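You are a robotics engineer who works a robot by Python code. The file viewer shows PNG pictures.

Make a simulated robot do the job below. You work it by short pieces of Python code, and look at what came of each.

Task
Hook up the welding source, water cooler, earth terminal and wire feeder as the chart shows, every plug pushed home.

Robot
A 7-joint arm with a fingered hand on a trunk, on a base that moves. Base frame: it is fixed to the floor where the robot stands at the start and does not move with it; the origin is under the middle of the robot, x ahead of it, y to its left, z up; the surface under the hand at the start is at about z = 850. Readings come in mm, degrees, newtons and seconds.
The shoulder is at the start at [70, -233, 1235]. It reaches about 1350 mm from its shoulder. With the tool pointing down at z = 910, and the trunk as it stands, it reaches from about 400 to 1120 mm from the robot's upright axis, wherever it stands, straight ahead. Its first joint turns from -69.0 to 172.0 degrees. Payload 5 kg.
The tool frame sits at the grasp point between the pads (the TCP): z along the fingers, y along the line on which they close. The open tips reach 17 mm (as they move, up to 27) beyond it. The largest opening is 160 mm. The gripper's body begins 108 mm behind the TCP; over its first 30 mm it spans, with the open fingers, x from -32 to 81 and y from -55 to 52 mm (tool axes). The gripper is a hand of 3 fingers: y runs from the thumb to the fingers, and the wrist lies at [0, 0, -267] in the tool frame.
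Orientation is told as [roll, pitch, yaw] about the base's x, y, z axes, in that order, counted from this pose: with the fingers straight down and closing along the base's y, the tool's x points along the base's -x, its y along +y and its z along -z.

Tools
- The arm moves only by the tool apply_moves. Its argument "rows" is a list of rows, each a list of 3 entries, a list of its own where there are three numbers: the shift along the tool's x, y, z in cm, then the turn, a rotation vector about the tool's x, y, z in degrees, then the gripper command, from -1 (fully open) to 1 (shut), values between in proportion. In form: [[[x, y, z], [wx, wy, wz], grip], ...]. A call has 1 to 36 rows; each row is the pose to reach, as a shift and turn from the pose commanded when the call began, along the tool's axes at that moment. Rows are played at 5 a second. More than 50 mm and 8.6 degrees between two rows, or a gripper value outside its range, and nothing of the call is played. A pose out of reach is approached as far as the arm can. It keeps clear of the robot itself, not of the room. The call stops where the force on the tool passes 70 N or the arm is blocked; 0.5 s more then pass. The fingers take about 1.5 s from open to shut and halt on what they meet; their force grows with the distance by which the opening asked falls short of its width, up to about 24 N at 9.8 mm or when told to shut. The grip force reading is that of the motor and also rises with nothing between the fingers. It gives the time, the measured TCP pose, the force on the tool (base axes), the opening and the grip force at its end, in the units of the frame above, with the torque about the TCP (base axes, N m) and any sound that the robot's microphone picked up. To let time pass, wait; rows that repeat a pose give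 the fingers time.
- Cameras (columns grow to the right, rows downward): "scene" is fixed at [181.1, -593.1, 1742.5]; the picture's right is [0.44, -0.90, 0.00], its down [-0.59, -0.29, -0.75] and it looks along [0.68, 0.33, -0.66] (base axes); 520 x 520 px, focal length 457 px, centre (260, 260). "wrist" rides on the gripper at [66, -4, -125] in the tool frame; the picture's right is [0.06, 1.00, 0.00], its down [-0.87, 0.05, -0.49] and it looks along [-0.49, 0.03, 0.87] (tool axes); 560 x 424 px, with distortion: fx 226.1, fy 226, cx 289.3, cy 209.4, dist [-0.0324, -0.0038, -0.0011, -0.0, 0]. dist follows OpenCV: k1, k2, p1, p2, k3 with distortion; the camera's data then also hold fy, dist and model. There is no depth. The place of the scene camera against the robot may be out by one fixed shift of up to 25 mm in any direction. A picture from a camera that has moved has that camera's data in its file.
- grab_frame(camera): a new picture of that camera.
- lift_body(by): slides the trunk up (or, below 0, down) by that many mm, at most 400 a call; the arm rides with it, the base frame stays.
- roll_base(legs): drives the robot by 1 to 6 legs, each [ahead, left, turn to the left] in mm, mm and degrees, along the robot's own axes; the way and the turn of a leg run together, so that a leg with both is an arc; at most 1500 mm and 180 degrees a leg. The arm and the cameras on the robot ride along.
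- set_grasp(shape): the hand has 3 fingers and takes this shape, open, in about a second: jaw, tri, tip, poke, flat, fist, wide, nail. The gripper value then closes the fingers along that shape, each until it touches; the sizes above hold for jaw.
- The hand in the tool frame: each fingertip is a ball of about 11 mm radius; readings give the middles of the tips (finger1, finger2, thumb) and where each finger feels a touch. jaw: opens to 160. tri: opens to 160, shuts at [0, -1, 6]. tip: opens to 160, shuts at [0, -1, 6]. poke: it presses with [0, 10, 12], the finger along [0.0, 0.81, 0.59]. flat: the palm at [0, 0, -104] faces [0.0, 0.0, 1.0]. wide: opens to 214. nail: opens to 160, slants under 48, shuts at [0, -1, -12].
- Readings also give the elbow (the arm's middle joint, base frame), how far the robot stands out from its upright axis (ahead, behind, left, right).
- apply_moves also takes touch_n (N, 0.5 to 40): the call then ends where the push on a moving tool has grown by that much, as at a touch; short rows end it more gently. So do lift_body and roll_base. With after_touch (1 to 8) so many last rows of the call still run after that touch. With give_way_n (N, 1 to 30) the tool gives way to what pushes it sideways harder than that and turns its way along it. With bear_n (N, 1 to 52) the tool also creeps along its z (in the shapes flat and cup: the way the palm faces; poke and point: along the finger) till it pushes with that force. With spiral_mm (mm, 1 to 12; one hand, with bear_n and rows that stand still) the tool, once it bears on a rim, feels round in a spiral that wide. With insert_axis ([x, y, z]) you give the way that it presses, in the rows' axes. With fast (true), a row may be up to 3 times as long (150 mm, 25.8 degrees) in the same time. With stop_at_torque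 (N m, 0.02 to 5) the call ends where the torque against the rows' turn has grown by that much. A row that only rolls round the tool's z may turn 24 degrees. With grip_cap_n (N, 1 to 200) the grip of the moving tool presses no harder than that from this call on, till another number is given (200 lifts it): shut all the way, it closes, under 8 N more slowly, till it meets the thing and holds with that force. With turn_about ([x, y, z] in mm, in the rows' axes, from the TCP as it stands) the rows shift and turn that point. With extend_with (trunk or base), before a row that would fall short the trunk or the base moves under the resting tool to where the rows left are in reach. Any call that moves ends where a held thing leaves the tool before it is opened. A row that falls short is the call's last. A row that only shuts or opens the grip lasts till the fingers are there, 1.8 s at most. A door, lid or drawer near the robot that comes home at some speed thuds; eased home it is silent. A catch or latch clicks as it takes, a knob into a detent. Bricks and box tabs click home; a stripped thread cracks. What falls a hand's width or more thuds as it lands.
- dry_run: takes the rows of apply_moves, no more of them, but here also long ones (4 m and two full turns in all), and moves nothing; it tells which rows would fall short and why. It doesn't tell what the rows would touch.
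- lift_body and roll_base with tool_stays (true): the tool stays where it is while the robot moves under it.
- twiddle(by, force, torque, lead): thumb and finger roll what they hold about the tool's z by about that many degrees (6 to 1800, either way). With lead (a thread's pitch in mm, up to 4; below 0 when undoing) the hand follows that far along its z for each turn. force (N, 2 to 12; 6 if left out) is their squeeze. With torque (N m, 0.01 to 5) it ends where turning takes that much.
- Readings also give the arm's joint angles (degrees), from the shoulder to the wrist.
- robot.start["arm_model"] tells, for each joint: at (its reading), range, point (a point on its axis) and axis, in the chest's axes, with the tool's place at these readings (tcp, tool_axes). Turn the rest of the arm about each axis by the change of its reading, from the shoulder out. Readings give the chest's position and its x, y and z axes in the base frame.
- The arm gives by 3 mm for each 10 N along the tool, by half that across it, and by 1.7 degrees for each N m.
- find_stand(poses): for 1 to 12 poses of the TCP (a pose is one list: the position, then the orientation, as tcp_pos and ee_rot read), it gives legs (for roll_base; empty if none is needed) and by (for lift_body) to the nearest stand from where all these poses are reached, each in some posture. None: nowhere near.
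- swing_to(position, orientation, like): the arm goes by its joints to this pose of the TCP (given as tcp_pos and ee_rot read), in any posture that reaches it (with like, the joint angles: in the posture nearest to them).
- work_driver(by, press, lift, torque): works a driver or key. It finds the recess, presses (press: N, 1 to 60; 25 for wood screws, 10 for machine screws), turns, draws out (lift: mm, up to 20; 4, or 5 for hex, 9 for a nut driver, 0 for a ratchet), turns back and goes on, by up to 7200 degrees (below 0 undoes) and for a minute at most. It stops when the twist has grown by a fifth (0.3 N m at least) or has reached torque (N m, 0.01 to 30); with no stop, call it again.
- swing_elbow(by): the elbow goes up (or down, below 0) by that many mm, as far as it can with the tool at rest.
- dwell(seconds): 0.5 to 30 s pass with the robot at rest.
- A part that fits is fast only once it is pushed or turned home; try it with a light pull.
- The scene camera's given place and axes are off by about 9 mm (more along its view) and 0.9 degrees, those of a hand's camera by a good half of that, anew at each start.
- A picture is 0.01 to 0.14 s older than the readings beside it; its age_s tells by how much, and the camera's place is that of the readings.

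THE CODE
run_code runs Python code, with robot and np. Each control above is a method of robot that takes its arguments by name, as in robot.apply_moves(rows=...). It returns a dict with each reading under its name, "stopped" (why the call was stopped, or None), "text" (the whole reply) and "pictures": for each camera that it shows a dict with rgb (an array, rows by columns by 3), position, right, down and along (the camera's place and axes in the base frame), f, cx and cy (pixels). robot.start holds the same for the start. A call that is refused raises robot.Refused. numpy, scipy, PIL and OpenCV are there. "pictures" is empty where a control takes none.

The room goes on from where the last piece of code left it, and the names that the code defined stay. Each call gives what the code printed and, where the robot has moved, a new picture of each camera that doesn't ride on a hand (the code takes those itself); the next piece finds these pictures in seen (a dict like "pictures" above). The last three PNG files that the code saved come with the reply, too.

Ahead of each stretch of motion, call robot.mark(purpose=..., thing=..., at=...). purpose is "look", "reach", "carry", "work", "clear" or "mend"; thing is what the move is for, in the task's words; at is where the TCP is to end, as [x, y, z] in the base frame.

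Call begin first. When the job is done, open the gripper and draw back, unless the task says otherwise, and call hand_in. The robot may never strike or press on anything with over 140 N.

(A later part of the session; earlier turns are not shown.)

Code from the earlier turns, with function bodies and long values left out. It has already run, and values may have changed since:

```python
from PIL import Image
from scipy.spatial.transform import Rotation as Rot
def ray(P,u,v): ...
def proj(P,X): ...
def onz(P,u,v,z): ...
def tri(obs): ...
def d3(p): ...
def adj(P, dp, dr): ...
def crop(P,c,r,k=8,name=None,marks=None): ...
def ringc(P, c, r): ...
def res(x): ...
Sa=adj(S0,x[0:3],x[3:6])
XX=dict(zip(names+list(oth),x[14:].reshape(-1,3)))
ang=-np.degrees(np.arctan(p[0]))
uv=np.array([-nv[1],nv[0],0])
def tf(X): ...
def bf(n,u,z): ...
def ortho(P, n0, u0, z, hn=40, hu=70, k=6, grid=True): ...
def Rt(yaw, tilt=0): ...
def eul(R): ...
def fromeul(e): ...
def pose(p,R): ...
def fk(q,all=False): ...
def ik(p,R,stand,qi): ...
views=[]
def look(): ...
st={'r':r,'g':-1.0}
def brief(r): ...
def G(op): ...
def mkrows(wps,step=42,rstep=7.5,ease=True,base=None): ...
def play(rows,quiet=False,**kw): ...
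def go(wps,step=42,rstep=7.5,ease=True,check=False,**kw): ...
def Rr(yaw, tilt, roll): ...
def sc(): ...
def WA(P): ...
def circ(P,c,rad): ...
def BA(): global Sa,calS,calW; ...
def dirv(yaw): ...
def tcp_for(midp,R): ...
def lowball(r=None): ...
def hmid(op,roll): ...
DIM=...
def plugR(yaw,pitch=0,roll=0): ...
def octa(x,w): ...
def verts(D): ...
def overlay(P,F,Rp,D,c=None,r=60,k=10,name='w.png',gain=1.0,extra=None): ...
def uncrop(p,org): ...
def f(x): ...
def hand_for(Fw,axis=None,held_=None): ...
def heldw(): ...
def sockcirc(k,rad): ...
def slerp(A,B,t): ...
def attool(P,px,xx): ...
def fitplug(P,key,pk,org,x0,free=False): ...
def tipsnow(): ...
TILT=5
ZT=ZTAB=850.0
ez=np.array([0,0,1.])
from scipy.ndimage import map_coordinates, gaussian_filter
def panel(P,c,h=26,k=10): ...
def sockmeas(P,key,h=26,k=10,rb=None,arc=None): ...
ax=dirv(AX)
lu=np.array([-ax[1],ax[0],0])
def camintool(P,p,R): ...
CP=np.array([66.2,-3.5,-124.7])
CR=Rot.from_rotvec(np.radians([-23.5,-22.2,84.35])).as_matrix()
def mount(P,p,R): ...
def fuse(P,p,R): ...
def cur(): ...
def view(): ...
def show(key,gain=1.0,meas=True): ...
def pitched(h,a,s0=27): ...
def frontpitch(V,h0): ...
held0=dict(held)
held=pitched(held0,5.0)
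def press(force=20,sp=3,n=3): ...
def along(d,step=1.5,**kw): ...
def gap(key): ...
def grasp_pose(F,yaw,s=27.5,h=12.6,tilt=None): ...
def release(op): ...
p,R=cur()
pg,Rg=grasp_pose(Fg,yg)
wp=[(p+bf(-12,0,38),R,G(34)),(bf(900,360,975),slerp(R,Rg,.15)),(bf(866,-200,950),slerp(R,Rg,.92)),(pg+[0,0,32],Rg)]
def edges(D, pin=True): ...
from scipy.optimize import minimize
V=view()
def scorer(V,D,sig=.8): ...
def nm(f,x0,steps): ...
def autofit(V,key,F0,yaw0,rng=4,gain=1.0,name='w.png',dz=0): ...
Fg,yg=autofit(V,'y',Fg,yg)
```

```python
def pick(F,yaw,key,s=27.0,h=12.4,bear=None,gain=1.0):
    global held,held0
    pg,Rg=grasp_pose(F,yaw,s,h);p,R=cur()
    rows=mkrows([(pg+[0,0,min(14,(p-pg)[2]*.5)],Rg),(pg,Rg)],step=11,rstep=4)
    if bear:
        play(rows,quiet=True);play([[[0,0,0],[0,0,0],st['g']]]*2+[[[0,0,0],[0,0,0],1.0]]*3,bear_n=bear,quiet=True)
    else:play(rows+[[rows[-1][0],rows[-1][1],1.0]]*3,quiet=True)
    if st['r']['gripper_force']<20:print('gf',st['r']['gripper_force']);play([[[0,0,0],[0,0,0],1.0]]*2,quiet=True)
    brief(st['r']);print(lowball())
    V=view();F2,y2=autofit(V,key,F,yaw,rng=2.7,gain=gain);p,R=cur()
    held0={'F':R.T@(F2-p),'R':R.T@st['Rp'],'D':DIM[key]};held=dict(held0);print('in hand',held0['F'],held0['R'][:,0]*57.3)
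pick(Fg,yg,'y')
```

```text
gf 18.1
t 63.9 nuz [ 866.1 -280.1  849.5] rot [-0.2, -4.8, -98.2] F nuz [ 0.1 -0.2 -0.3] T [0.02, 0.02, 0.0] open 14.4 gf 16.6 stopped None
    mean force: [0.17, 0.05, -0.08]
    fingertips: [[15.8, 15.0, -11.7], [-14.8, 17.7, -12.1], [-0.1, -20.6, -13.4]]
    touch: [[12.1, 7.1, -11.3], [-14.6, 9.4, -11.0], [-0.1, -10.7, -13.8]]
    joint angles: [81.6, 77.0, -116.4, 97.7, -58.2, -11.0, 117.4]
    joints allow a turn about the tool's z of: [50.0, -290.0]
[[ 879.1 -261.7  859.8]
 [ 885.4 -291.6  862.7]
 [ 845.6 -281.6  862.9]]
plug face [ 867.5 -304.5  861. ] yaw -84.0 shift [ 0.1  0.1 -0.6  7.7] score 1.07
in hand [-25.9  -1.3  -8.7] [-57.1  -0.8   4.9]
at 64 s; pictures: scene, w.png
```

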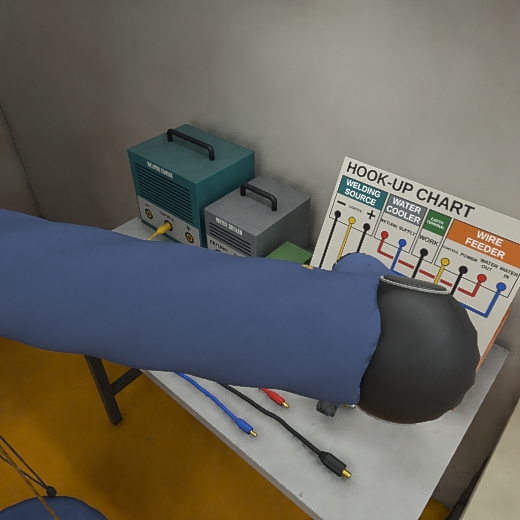

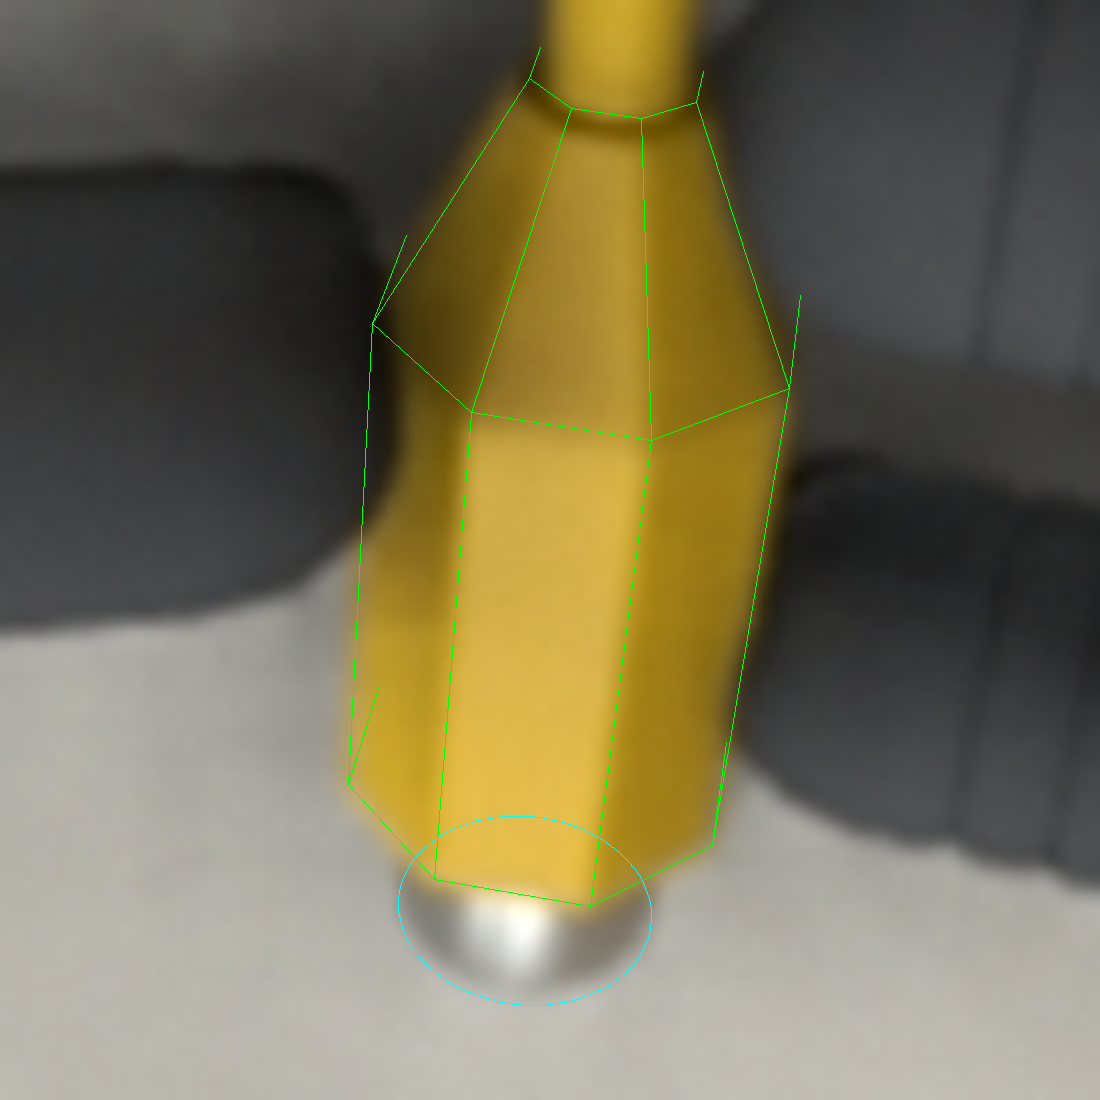

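```python
def moved(h,x):
    # x: pitch, slide, sideways, yaw, roll, lift
    a=h['R'][:,0];up=np.array([0,0,-1.]);up=up-a*(up@a);up/=np.linalg.norm(up);l=np.cross(up,a)
    Q=(Rot.from_rotvec(up*np.radians(x[3]))*Rot.from_rotvec(-l*np.radians(x[0]))*Rot.from_rotvec(a*np.radians(x[4]))).as_matrix();Rn=Q@h['R']
    return dict(h,R=Rn,F=h['F']-a*26+Rn[:,0]*(26+x[1])+l*x[2]+up*x[5])
def handfit(V,h0,pose=None):
    p,R=pose or cur();s=scorer(V,h0['D'],.8);sg=np.array([5,1.5,1.5,4,12,.8])
    def f(x):
        h=moved(h0,x);return -s(p+R@h['F'],R@h['R'])+.01*np.sum(((x-[2,0,0,0,0,0])/sg)**2)
    b=min([nm(f,[a,sl,0,y,0,0],[2,.6,.6,1.5,5,.4]) for a,sl,y in ((0,0,0),(5,.5,0),(3,0,3),(3,0,-3))],key=lambda s:s.fun)
    print('pitch,slide,side,yaw,roll,lift',b.x,round(-b.fun,2));return moved(h0,b.x)
def carry(key,via=.55,stand=14,lift=20,viap=None,step=22,extra=None):
    pe,Re=hand_for(XX[key]-ax*(held['D']['Lp']+stand));p,R=cur()
    robot.mark(purpose='carry',thing=st['thing'],at=hand_for(XX[key])[0].round().tolist())
    if viap is None:
        a,b=tf(p),tf(pe);viap=bf(min(a[0]+(b[0]-a[0])*.3,912),a[1]+(b[1]-a[1])*.6,897)
    wp=[(p+bf(0,0,lift),R,1.0),(viap,slerp(R,Re,via))]+(extra(R,Re) if extra else [])+[(pe,Re)]
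    go(wp,step=step,rstep=7)
def aim(key,gain=1.0):
    global held
    V=view();held=handfit(V,held0);F,Rp=heldw();B=np.array([ax,lu,ez])
    try:c,_=sockmeas(V,key,rb=12.8,arc=lambda t:t<200 or t>340)
    except Exception as e:print('no ring',e);c=XX[key]
    st['c']=c;tip=F+Rp[:,0]*held['D']['Lp']
    print('tip to socket (map)',B@(XX[key]-tip),'(picture)',B@(c-tip),'axis',B@Rp[:,0]*57.3)
    overlay(V,F,Rp,held['D'],c=(290,232),r=70,k=9,extra=[sockcirc(key,held['D']['dp']/2)+c-XX[key],sockcirc(key,12.8)+c-XX[key]],gain=gain)
st['thing']='yellow control lead, plug for the wire feeder CONTROL socket'
carry('fctl');aim('fctl')
```

```text
t 67.3 nuz [ 953.  -123.3  901.4] rot [-0.4, -4.9, -14.2] F nuz [-0.   0.5  0.1] T [-0.04, -0.02, -0.04] open 14.3 gf 24.1 stopped None
    fingertips: [[14.8, 14.0, -11.2], [-14.8, 17.7, -12.1], [-0.1, -20.6, -13.4]]
    touch: [[12.1, 6.8, -11.3], [-15.1, 9.9, -11.0], [0.3, -10.9, -15.6]]
    joint angles: [89.3, 66.3, -119.0, 99.4, -57.5, -9.0, 45.1]
    joints allow a turn about the tool's z of: [130.0, -220.0]
pitch,slide,side,yaw,roll,lift [ 0.4  1.  -0.  -0.8 -0.7  0.3] 0.94
fctl du,dz 2.83 -0.81 r 12.83 43
tip to socket (map) [11.9  0.9 -2.1] (picture) [11.9  3.7 -2.9] axis [57.3 -1.   0.4]
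at 67 s; pictures: scene, w.png
```

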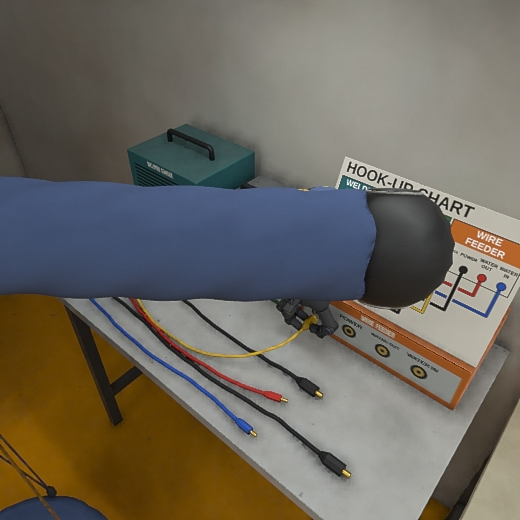

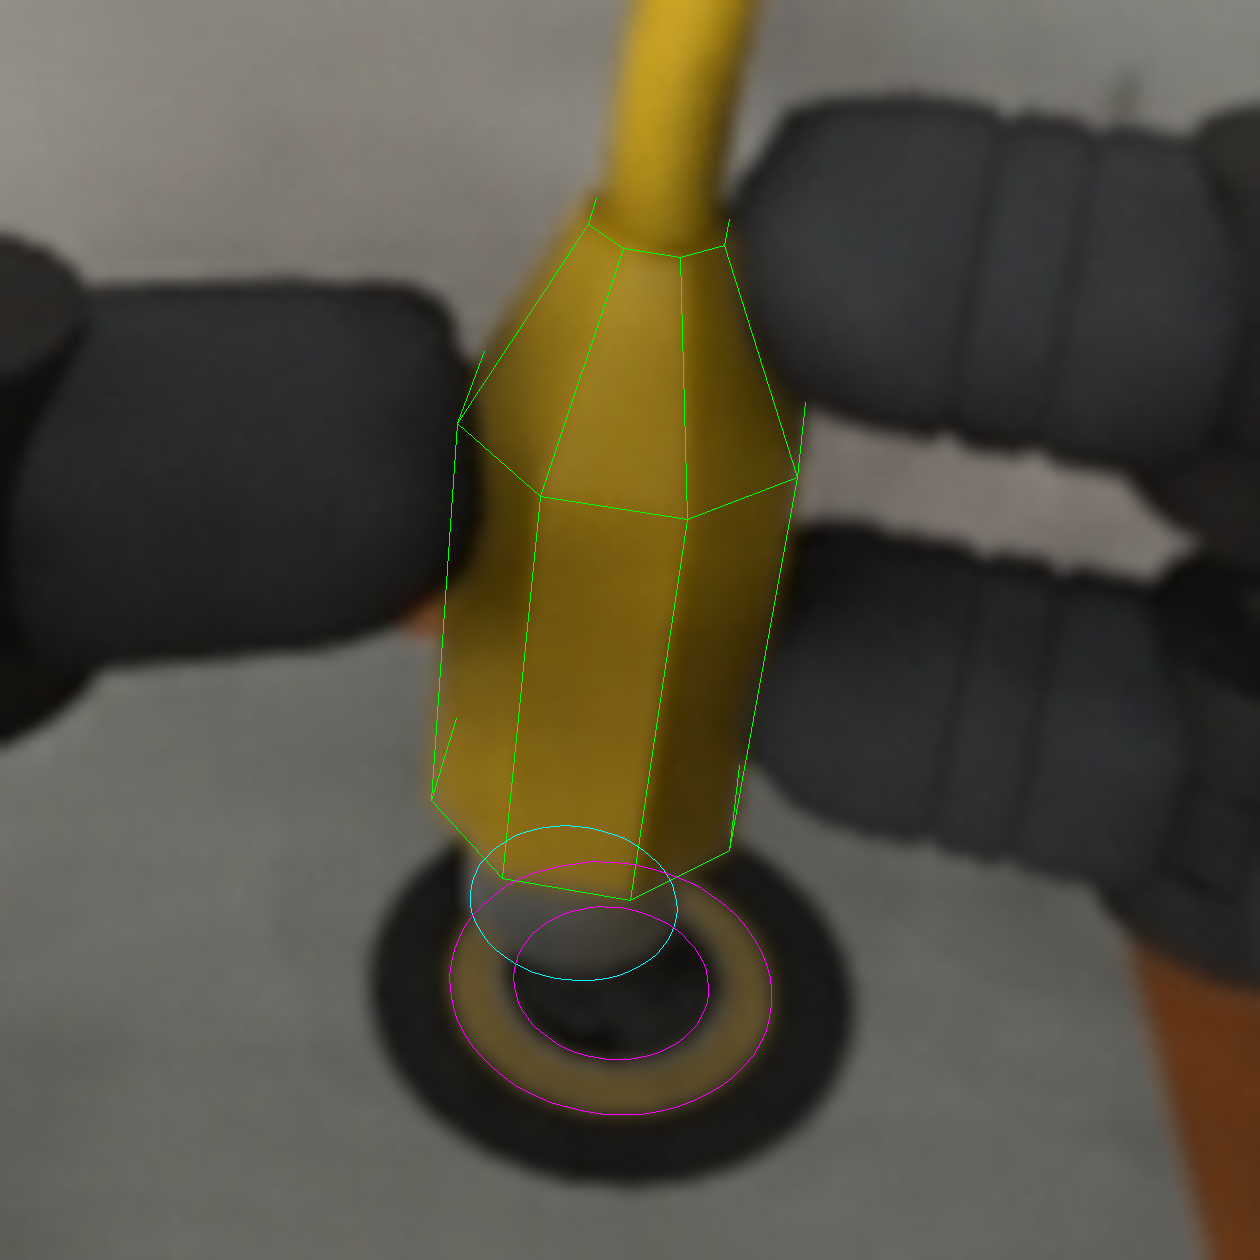

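```python
def tipw():
    F,Rp=heldw();return F+Rp[:,0]*held['D']['Lp']
def enter(key,dn=0,wz=.5,mintilt=3.5,depth=3.5):
    c=st['c'].copy();c[2]=wz*c[2]+(1-wz)*XX[key][2];c=c+ax*dn;st['c']=c
    tip=held['F']+held['R'][:,0]*held['D']['Lp'];_,Rn=hand_for(c)
    t=np.degrees(np.arcsin(Rn[:,2]@ax))
    if t<mintilt:Rn=Rot.from_rotvec(-lu*np.radians(mintilt-t)).as_matrix()@Rn
    robot.mark(purpose='work',thing=st['thing'],at=(c+ax*held['D']['Lp']-Rn@tip).round().tolist())
    r=go([(c-ax*5-Rn@tip,Rn),(c+ax*depth-Rn@tip,Rn)],step=3.5,rstep=2,ease=False,touch_n=7)
    d=np.array([ax,lu,ez])@(tipw()-c);print('tip depth',d);return r['stopped'] is None
def home(extra=7.5,touch=24):
    d=(tipw()-st['c'])@ax
    r=along(held['D']['Lp']-d+extra,step=2.5,touch_n=touch);print('face gap',held['D']['Lp']-(tipw()-st['c'])@ax)
    V=view();crop(V,(290,232),70,9,'w.png');return 'snap' in r['text'] or 'click' in r['text']
def pull(f=4):
    Fn=np.array(st['r']['ft_force'])@ax;along((Fn-f)/2.6,step=3.5)
    V=view();crop(V,(290,232),70,9,'c.png')
if enter('fctl',dn=-1.2,wz=.2):print('snapped',home())
```

```text
t 68.7 nuz [ 966.8 -119.6  897.2] rot [0.3, -4.6, -13.3] F nuz [-2.2 -0.2 -0.5] T [0.0, -0.03, -0.04] open 14.0 gf 24.6 stopped None
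    fingertips: [[14.8, 14.0, -11.2], [-14.8, 17.7, -12.1], [-0.1, -20.6, -13.4]]
    touch: [[11.7, 6.6, -11.2], [-15.2, 10.3, -12.0], [-0.8, -10.8, -14.8]]
    joint angles: [88.8, 65.1, -118.6, 97.2, -57.2, -7.5, 43.6]
    joints allow a turn about the tool's z of: [130.0, -220.0]
tip depth [ 2.4 -0.1 -1.8]
t 70.5 nuz [ 976.7 -119.3  897.2] rot [0.3, -4.5, -13.1] F nuz [-21.   -1.    3.7] T [-0.05, -0.24, -0.04] open 13.6 gf 24.2 stopped None
    fingertips: [[15.1, 14.9, -11.5], [-14.8, 17.7, -12.1], [0.1, -19.1, -14.7]]
    touch: [[12.2, 7.6, -10.9], [-15.6, 9.8, -12.2], [-0.4, -11.3, -14.3]]
    joint angles: [89.8, 63.9, -120.0, 95.4, -56.6, -6.1, 43.0]
    joints allow a turn about the tool's z of: [130.0, -220.0]
    heard: snap
face gap -0.42036121264154325
snapped True
at 71 s; pictures: scene, w.png
```

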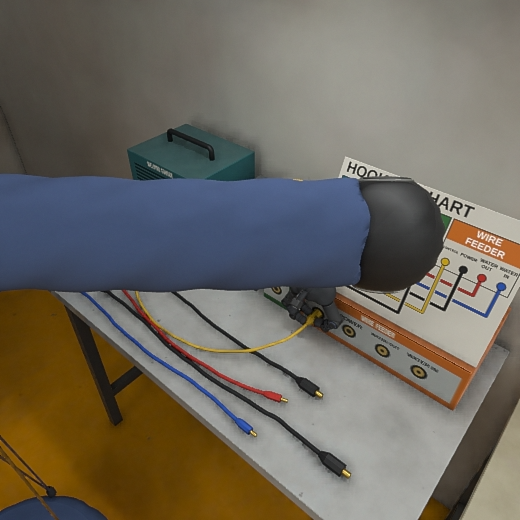

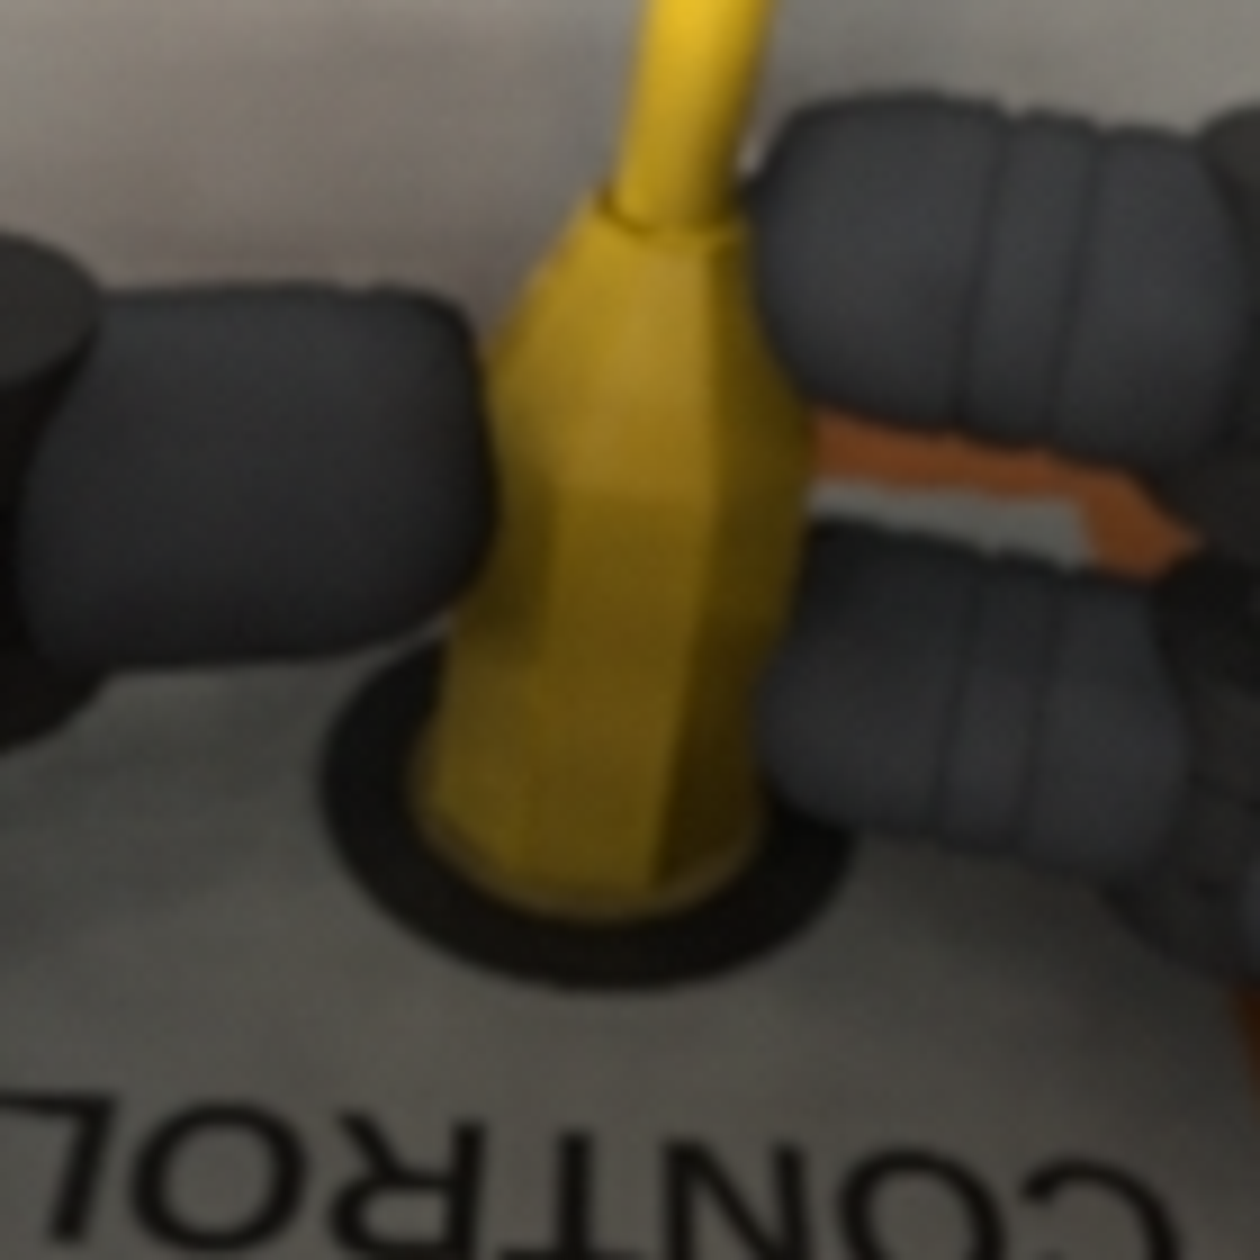

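```python
pull(4)
S1=sc();Image.fromarray(ortho(S1,830,50,858,220,620,1)).save('s.png')
Image.fromarray(S1['rgb']).crop((70,270,370,490)).resize((1500,1100),Image.BICUBIC).save('w.png')
```

```text
t 71.3 nuz [ 976.3 -119.1  897.5] rot [0.3, -4.7, -13.2] F nuz [ 1.9 -2.8  1. ] T [0.02, -0.03, -0.06] open 13.6 gf 24.1 stopped None
    fingertips: [[15.1, 14.9, -11.5], [-14.8, 17.7, -12.1], [0.1, -19.1, -14.7]]
    touch: [[12.0, 6.8, -11.4], [-14.8, 10.0, -12.6], [0.4, -10.8, -14.4]]
    joint angles: [89.8, 64.4, -119.7, 96.1, -56.7, -6.6, 43.3]
    joints allow a turn about the tool's z of: [130.0, -220.0]
at 71 s; pictures: scene, c.png, s.png, w.png
```

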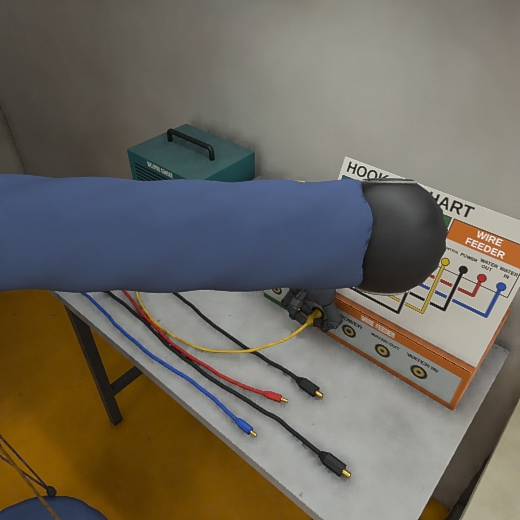

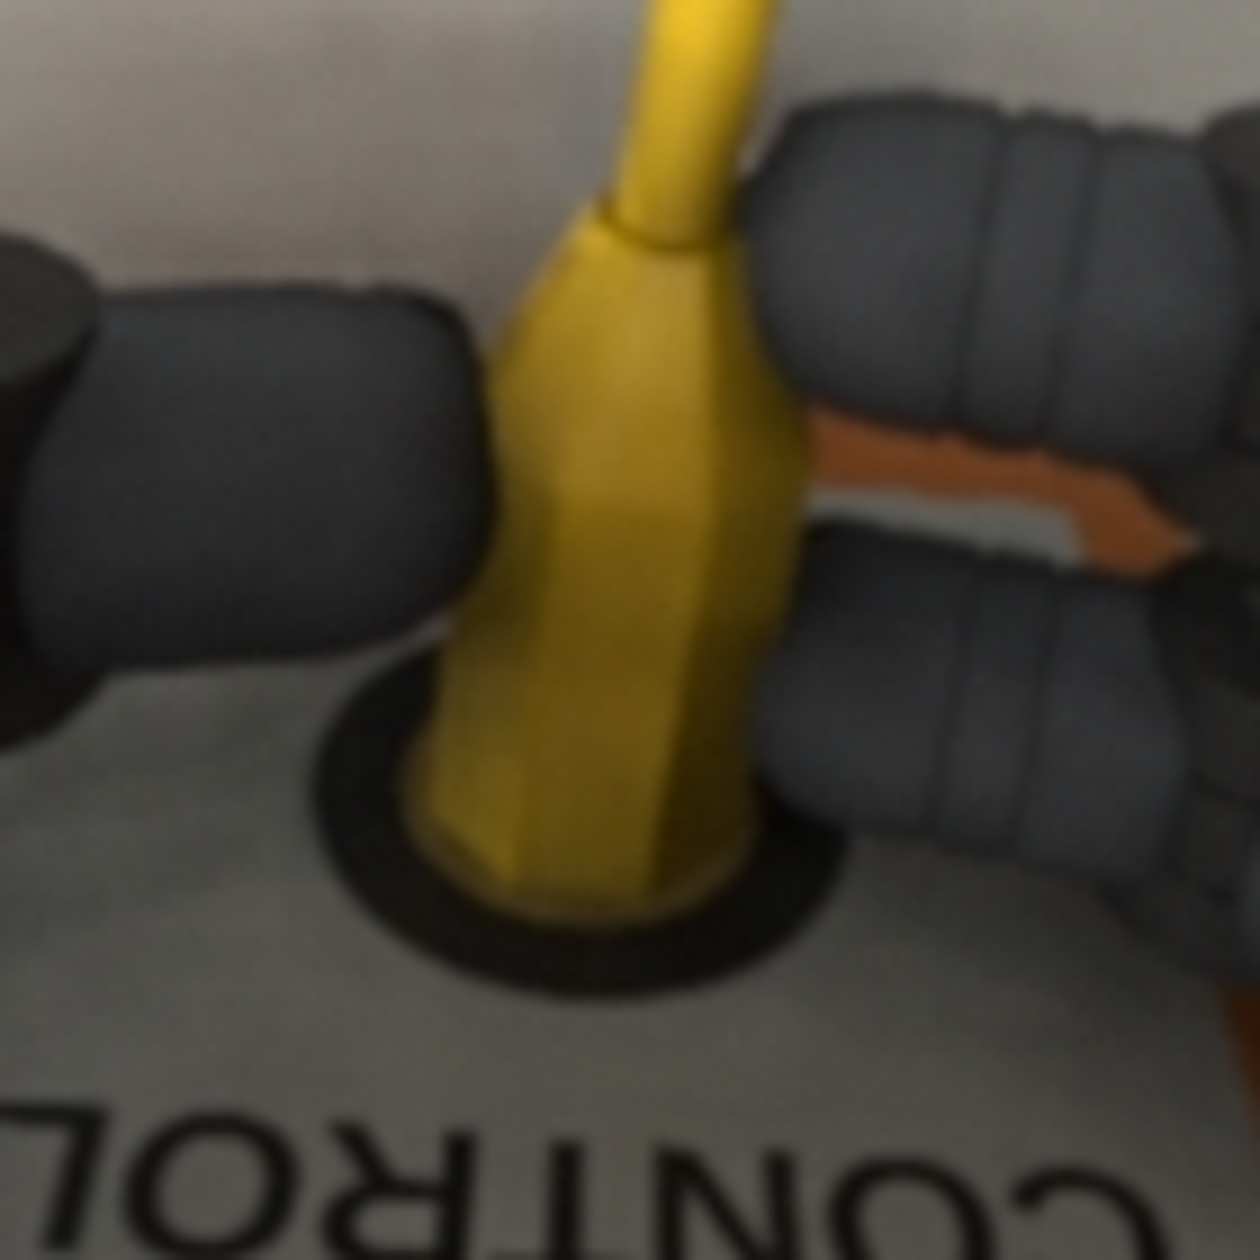

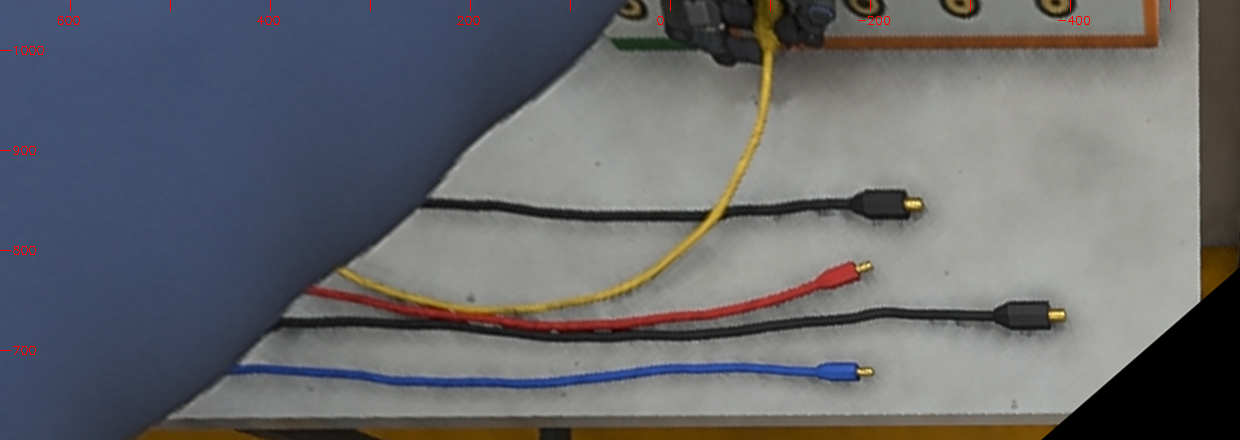

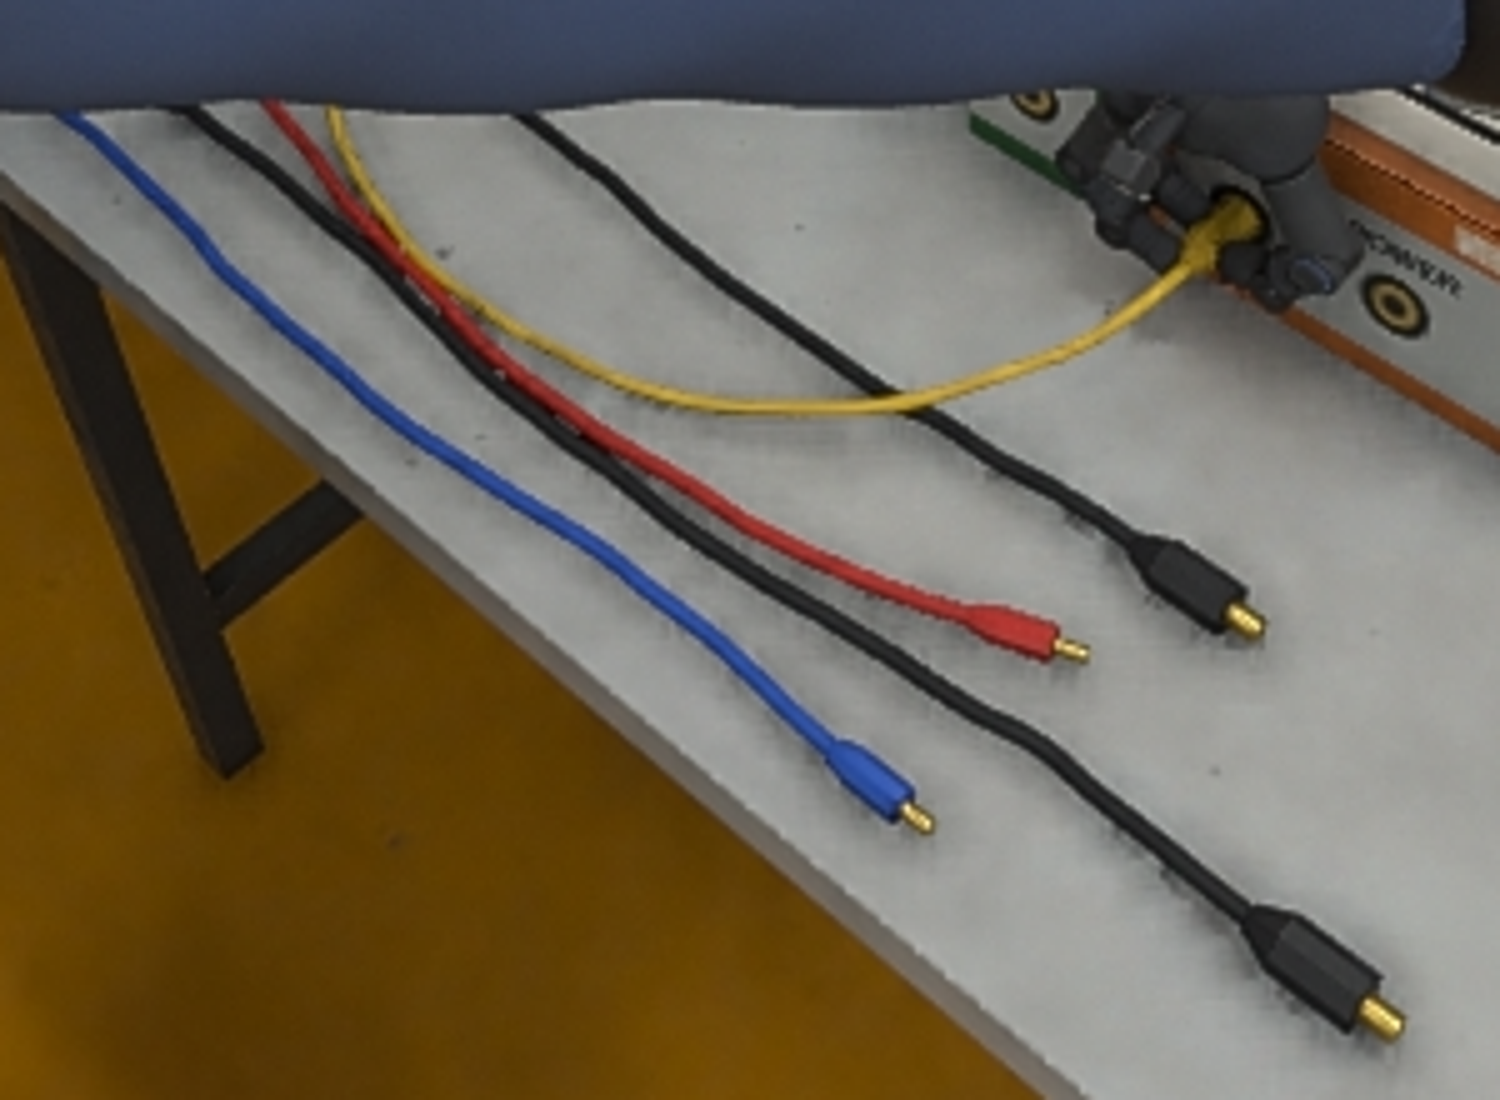

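```python
DIM['k']=dict(L=40,w=27,Lt=15,wt=12,Lp=17,dp=13)
Vb=mount(views[-7],*fuse(views[-7],views[-7]['position']*0+np.array(views[-7]['position'])-Rot.from_matrix(np.stack([views[-7][k] for k in ('right','down','along')],1)@CR.T).as_matrix()@CP,Rot.from_matrix(np.stack([views[-7][k] for k in ('right','down','along')],1)@CR.T).as_matrix()))
for i in range(-9,0):print(i,tf(np.array(views[i]['position'])))
Pn=WA(views[-6])
for px in ((210,398),(230,382),(272,395),(300,360),(250,423)):
    o,d=ray(Pn,*px);print(px,[tf(o+d*(uu-o@uv)/(d@uv)) for uu in (-600,-700)])
for px in ((470,519),(519,425),(495,470)):print([tf(onz(Sa,*px,z)) for z in (700,850,1000,1200)])
q,e,el=ik(bf(845,-470,853),Rt(ang-90,5),(215,200,-.6,257),np.array(st['r']['joint angles'])+[0,0,0,0,0,0,70]);print(q,e,tf(el))
Image.fromarray(views[-6]['rgb']).resize((1120,848)).save('c.png')
```

```text
-9 [ 893.   444.8 1015.2]
-8 [ 893.   444.8 1015.2]
-7 [ 892.9  445.6 1015.5]
-6 [ 892.6  445.3 1016.4]
-5 [ 855.4 -205.3 1000.3]
-4 [ 853.1 -203.3  969.4]
-3 [ 877.9 -126.4 1019.3]
-2 [ 900.7 -128.2 1016.6]
-1 [ 900.2 -126.2 1017.6]
(210, 398) [array([5168.5, -600. ,  -85.8]), array([5578.6, -700. , -191.4])]
(230, 382) [array([6569.6, -600. , -742.3]), array([7114.1, -700. , -910.9])]
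(272, 395) [array([ 42316.9,   -600. , -10329.5]), array([ 46290.1,   -700. , -11417.6])]
(300, 360) [array([-12325.8,   -600. ,   6216. ]), array([-13593.7,   -700. ,   6714.9])]
(250, 423) [array([12111.8,  -600. , -1148.1]), array([13187.9,  -700. , -1355.7])]
[array([ 900.2, -616.1,  700. ]), array([ 816.5, -603.1,  850. ]), array([ 732.8, -590.1, 1000. ]), array([ 621.2, -572.7, 1200. ])]
[array([1194.8, -623.9,  700. ]), array([1069.1, -609.8,  850. ]), array([ 943.3, -595.6, 1000. ]), array([ 775.7, -576.8, 1200. ])]
[array([1041.4, -618.9,  700. ]), array([ 937.5, -605.5,  850. ]), array([ 833.7, -592.1, 1000. ]), array([ 695.2, -574.2, 1200. ])]
[ 40.   84.9 -71.9  82.4 -59.2  -4.7 101.3] 0.002102336527538844 [ 485.2 -479.1 1435.8]
at 71 s; pictures: c.png
```

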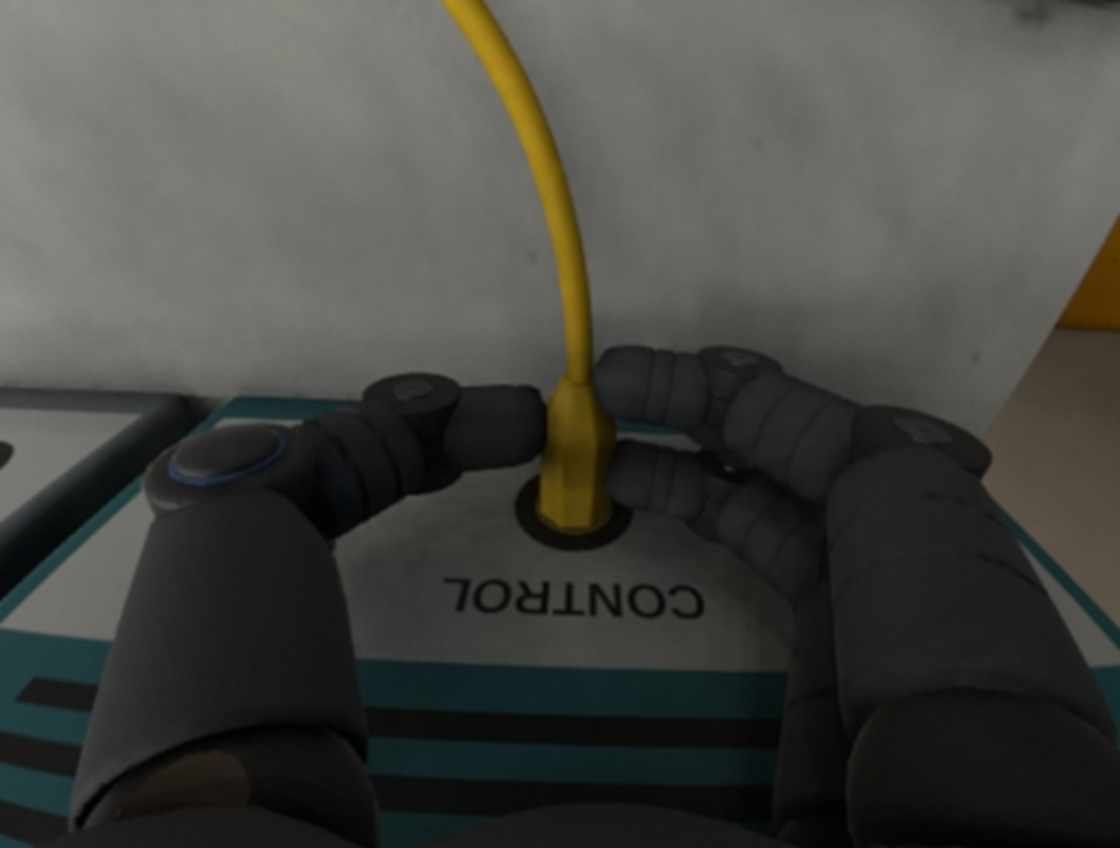

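```python
def leave_to(Fg,yg,op,thing,mid=None,above=30,zt=960):
    release(op)
    p,R=cur();pg,Rg=grasp_pose(Fg,yg)
    robot.mark(purpose='reach',thing=thing,at=pg.round().tolist())
    a,b=tf(p),tf(pg)
    if mid is None:
        if abs(a[1]-b[1])>300:
            s_=np.sign(b[1]-a[1]);mid=[(bf(min(a[0]-70,900),a[1]+s_*80,zt+10),.2),(bf(b[0],b[1]-s_*70,zt-10),.92)]
        else:mid=[(bf(min((a[0]+b[0])/2-15,890),(a[1]+b[1])/2,zt-5),.6)]
    wp=[(p+bf(-12,0,38),R,G(op))]+[(m,slerp(R,Rg,t)) for m,t in mid]+[(pg+[0,0,above],Rg)]
    rows=mkrows(wp,step=40);d=robot.dry_run(rows=rows)
    if 'every row is in reach' not in d['text']:print(d['text']);return
    play(rows)
Fg=bf(843.5,-234,863.5);yg=ang-90
leave_to(Fg,yg,40,'rear black lead, right plug')
V=view();Fg,yg=autofit(V,'k',Fg,yg,gain=1.3)
```

```text
t 75.7 nuz [ 844.2 -208.3  878.5] rot [-0.1, -4.9, -104.8] F nuz [ 0.8 -0.2  0.2] T [0.05, 0.02, 0.0] open 39.5 gf 0.1 stopped None
    fingertips: [[15.4, 31.2, -12.6], [-15.1, 29.6, -10.9], [-0.4, -32.0, -12.8]]
    joint angles: [86.2, 75.2, -118.5, 106.0, -62.6, -13.4, 133.5]
    joints allow a turn about the tool's z of: [40.0, -310.0]
plug face [ 841.9 -229.9  863.5] yaw -92.0 shift [-4.1 -0.9 -2.   0. ] score 0.9
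at 76 s; pictures: scene, w.png
```

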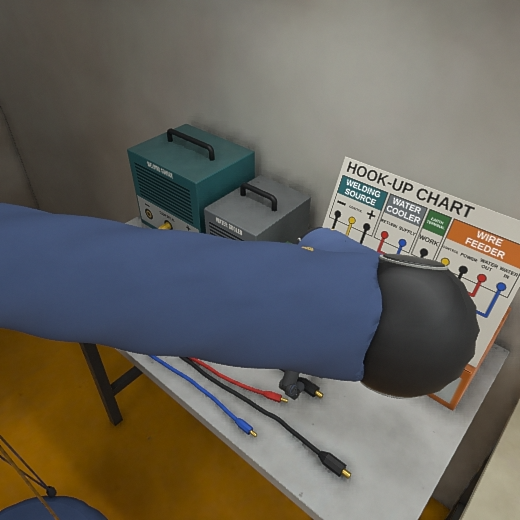

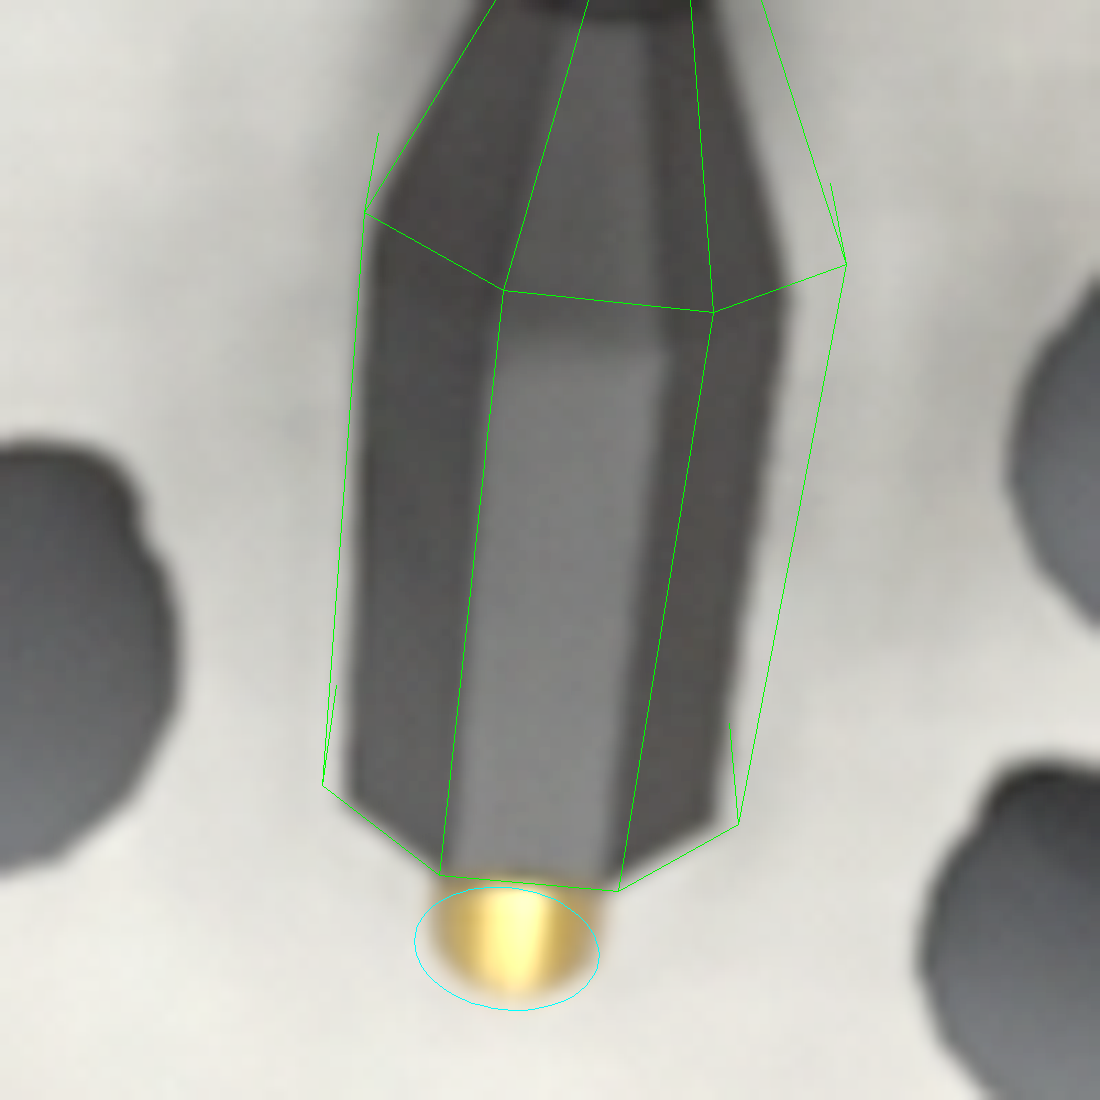

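```python
F_,R_=fitplug(V,'k',[('b',2,(490,335)),('b',1,(668,352)),('f',2,(455,875)),('f',1,(605,885)),('f',3,(345,795)),('f',0,(715,822)),('b',3,(370,255)),('b',0,(787,295)),('t',2,(562,20)),('t',1,(640,25))],st['org'],[842,-230,ang-90],free=True)
DIM['k'].update(Lp=16,dp=12)
Fg,yg=autofit(V,'k',F_,ang-90,gain=1.3,rng=1.4);print(DIM['k'])
Image.fromarray(V['rgb']).resize((1120,848)).save('c.png')
```

```text
face n,u [ 842.1 -231.9] yaw rel -90.0 roll 0.5 [38.3 24.1 15.3 10.1] res [-0.3 -0.4  0.1 -0.7 -0.5 -0.2  0.2 -0.1  0.3  0.2 -0.1  0.1 -0.2  0.9  0.2  0.2  0.2 -0.   0.1  0.1  0. ]
plug face [ 841.8 -232.1  862.2] yaw -90.0 shift [ 0.2 -0.4  0.  -1.6] score 1.25
{'L': np.float64(38.265559265610385), 'w': np.float64(24.09590339372691), 'Lt': np.float64(15.325077664029768), 'wt': np.float64(10.09472286424388), 'Lp': 16, 'dp': 12}
at 76 s; pictures: w.png, c.png
```

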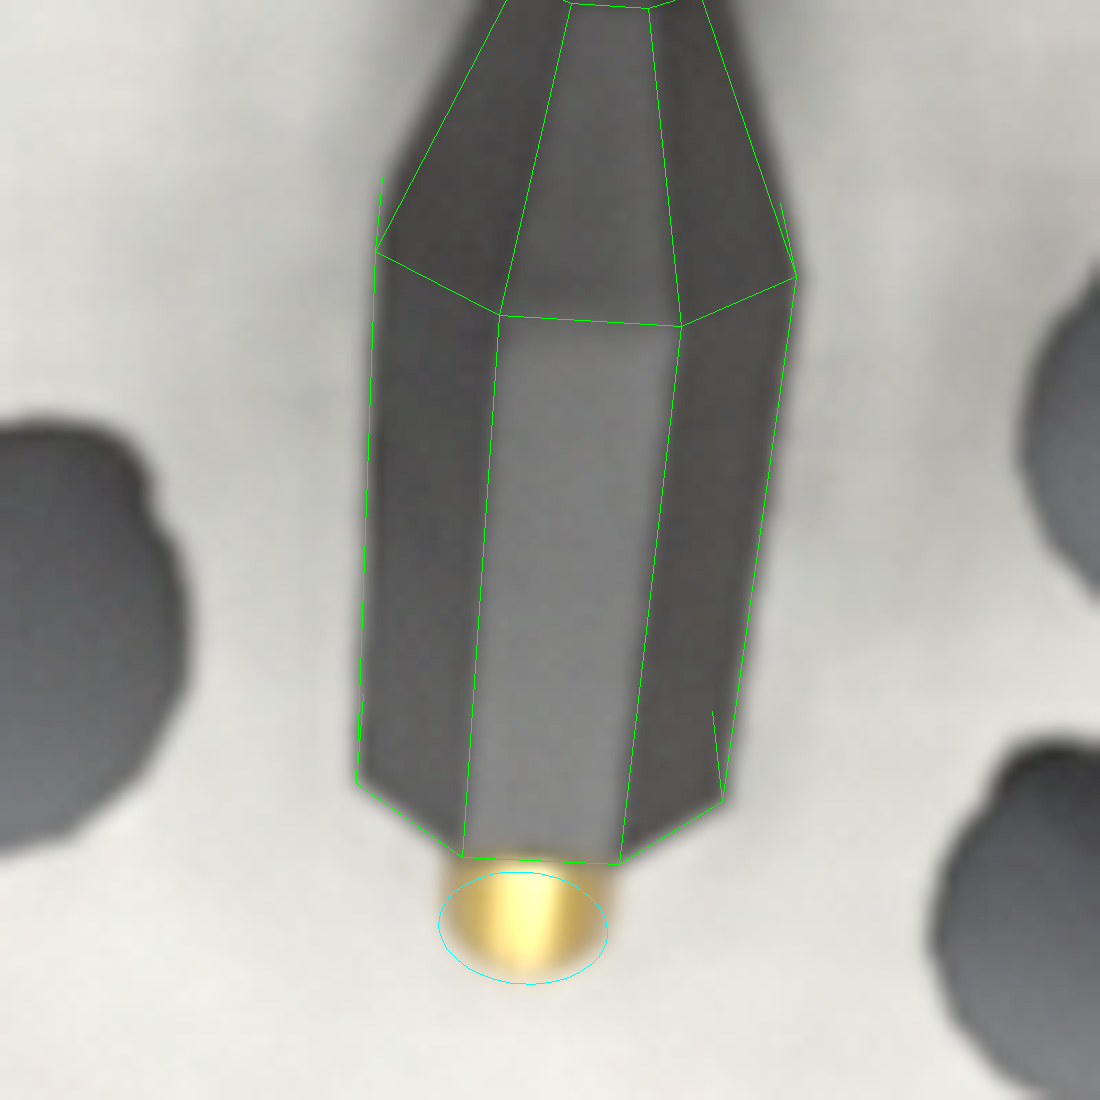

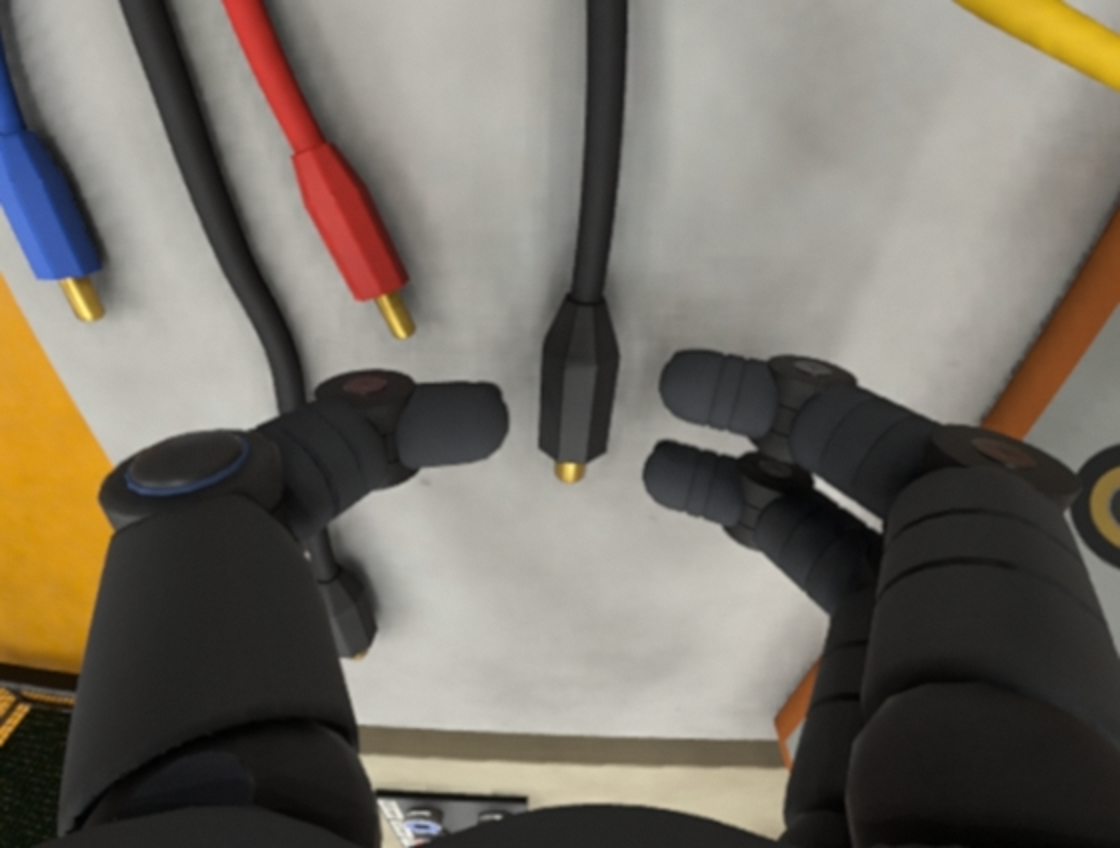

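```python
DIM['k'].update(wt=11.5)
print('red pin tip',tf(onz(V,405/2,335/2,858.5)),'red face',tf(onz(V,383/2,290/2,858.5)))
pg,Rg=grasp_pose(Fg,yg,s=19,h=14.5)
rows=mkrows([(pg+[0,0,13],Rg),(pg,Rg)],step=11,rstep=4);play(rows+[[rows[-1][0],rows[-1][1],1.0]]*3)
p,R=cur();pe=p+bf(4,-258,0)
robot.mark(purpose='carry',thing='rear black lead, drawn out from under the yellow lead',at=pe.round().tolist())
wp=[(p+bf(0,-25,9),R,1.0),(pe+bf(0,25,9),R),(pe+[0,0,.5],R)]
rows=mkrows(wp,step=26);d=robot.dry_run(rows=rows);print(d['text'])
if 'every row is in reach' in d['text'] and st['r']['gripper_force']>10:play(rows)
V=view();Image.fromarray(V['rgb']).resize((1120,848)).save('c.png')
S1=sc();Image.fromarray(ortho(S1,830,50,858,220,620,1)).save('s.png')
```

```text
red pin tip [ 784.4 -196.1  858.5] red face [ 779.5 -181.4  858.5]
t 78.5 nuz [ 842.1 -214.   852.1] rot [-0.1, -4.9, -104.8] F nuz [0.2 0.9 0.3] T [0.01, 0.0, -0.04] open 18.5 gf 24.5 stopped None
    mean force: [-0.09, 0.19, -0.42]
    fingertips: [[15.2, 18.8, -11.9], [-15.2, 17.2, -12.0], [-0.3, -22.7, -14.4]]
    touch: [[14.5, 11.2, -12.1], [-15.4, 10.9, -12.4], [-0.2, -14.2, -13.8]]
    joint angles: [83.5, 74.5, -118.8, 104.1, -59.6, -13.8, 132.3]
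    joints allow a turn about the tool's z of: [40.0, -300.0]
every row is in reach
fingertips at the last pose, as now bent (base frame): [[715.0, -666.0, 865.0], [706.0, -695.0, 867.0], [671.0, -669.0, 868.0]]
t 81.3 nuz [ 844.  -473.   852.5] rot [0.0, -5.2, -105.3] F nuz [ 0.2  1.  -1.1] T [0.0, -0.01, -0.03] open 18.4 gf 24.2 stopped None
    fingertips: [[15.2, 18.8, -11.9], [-15.2, 17.2, -12.0], [-0.3, -22.7, -14.4]]
    touch: [[15.1, 10.8, -12.3], [-15.0, 10.6, -11.2], [0.4, -14.0, -13.8]]
    joint angles: [80.5, 85.3, -116.7, 84.7, -55.1, -3.0, 105.2]
    joints allow a turn about the tool's z of: [60.0, -280.0]
at 81 s; pictures: scene, c.png, s.png
```

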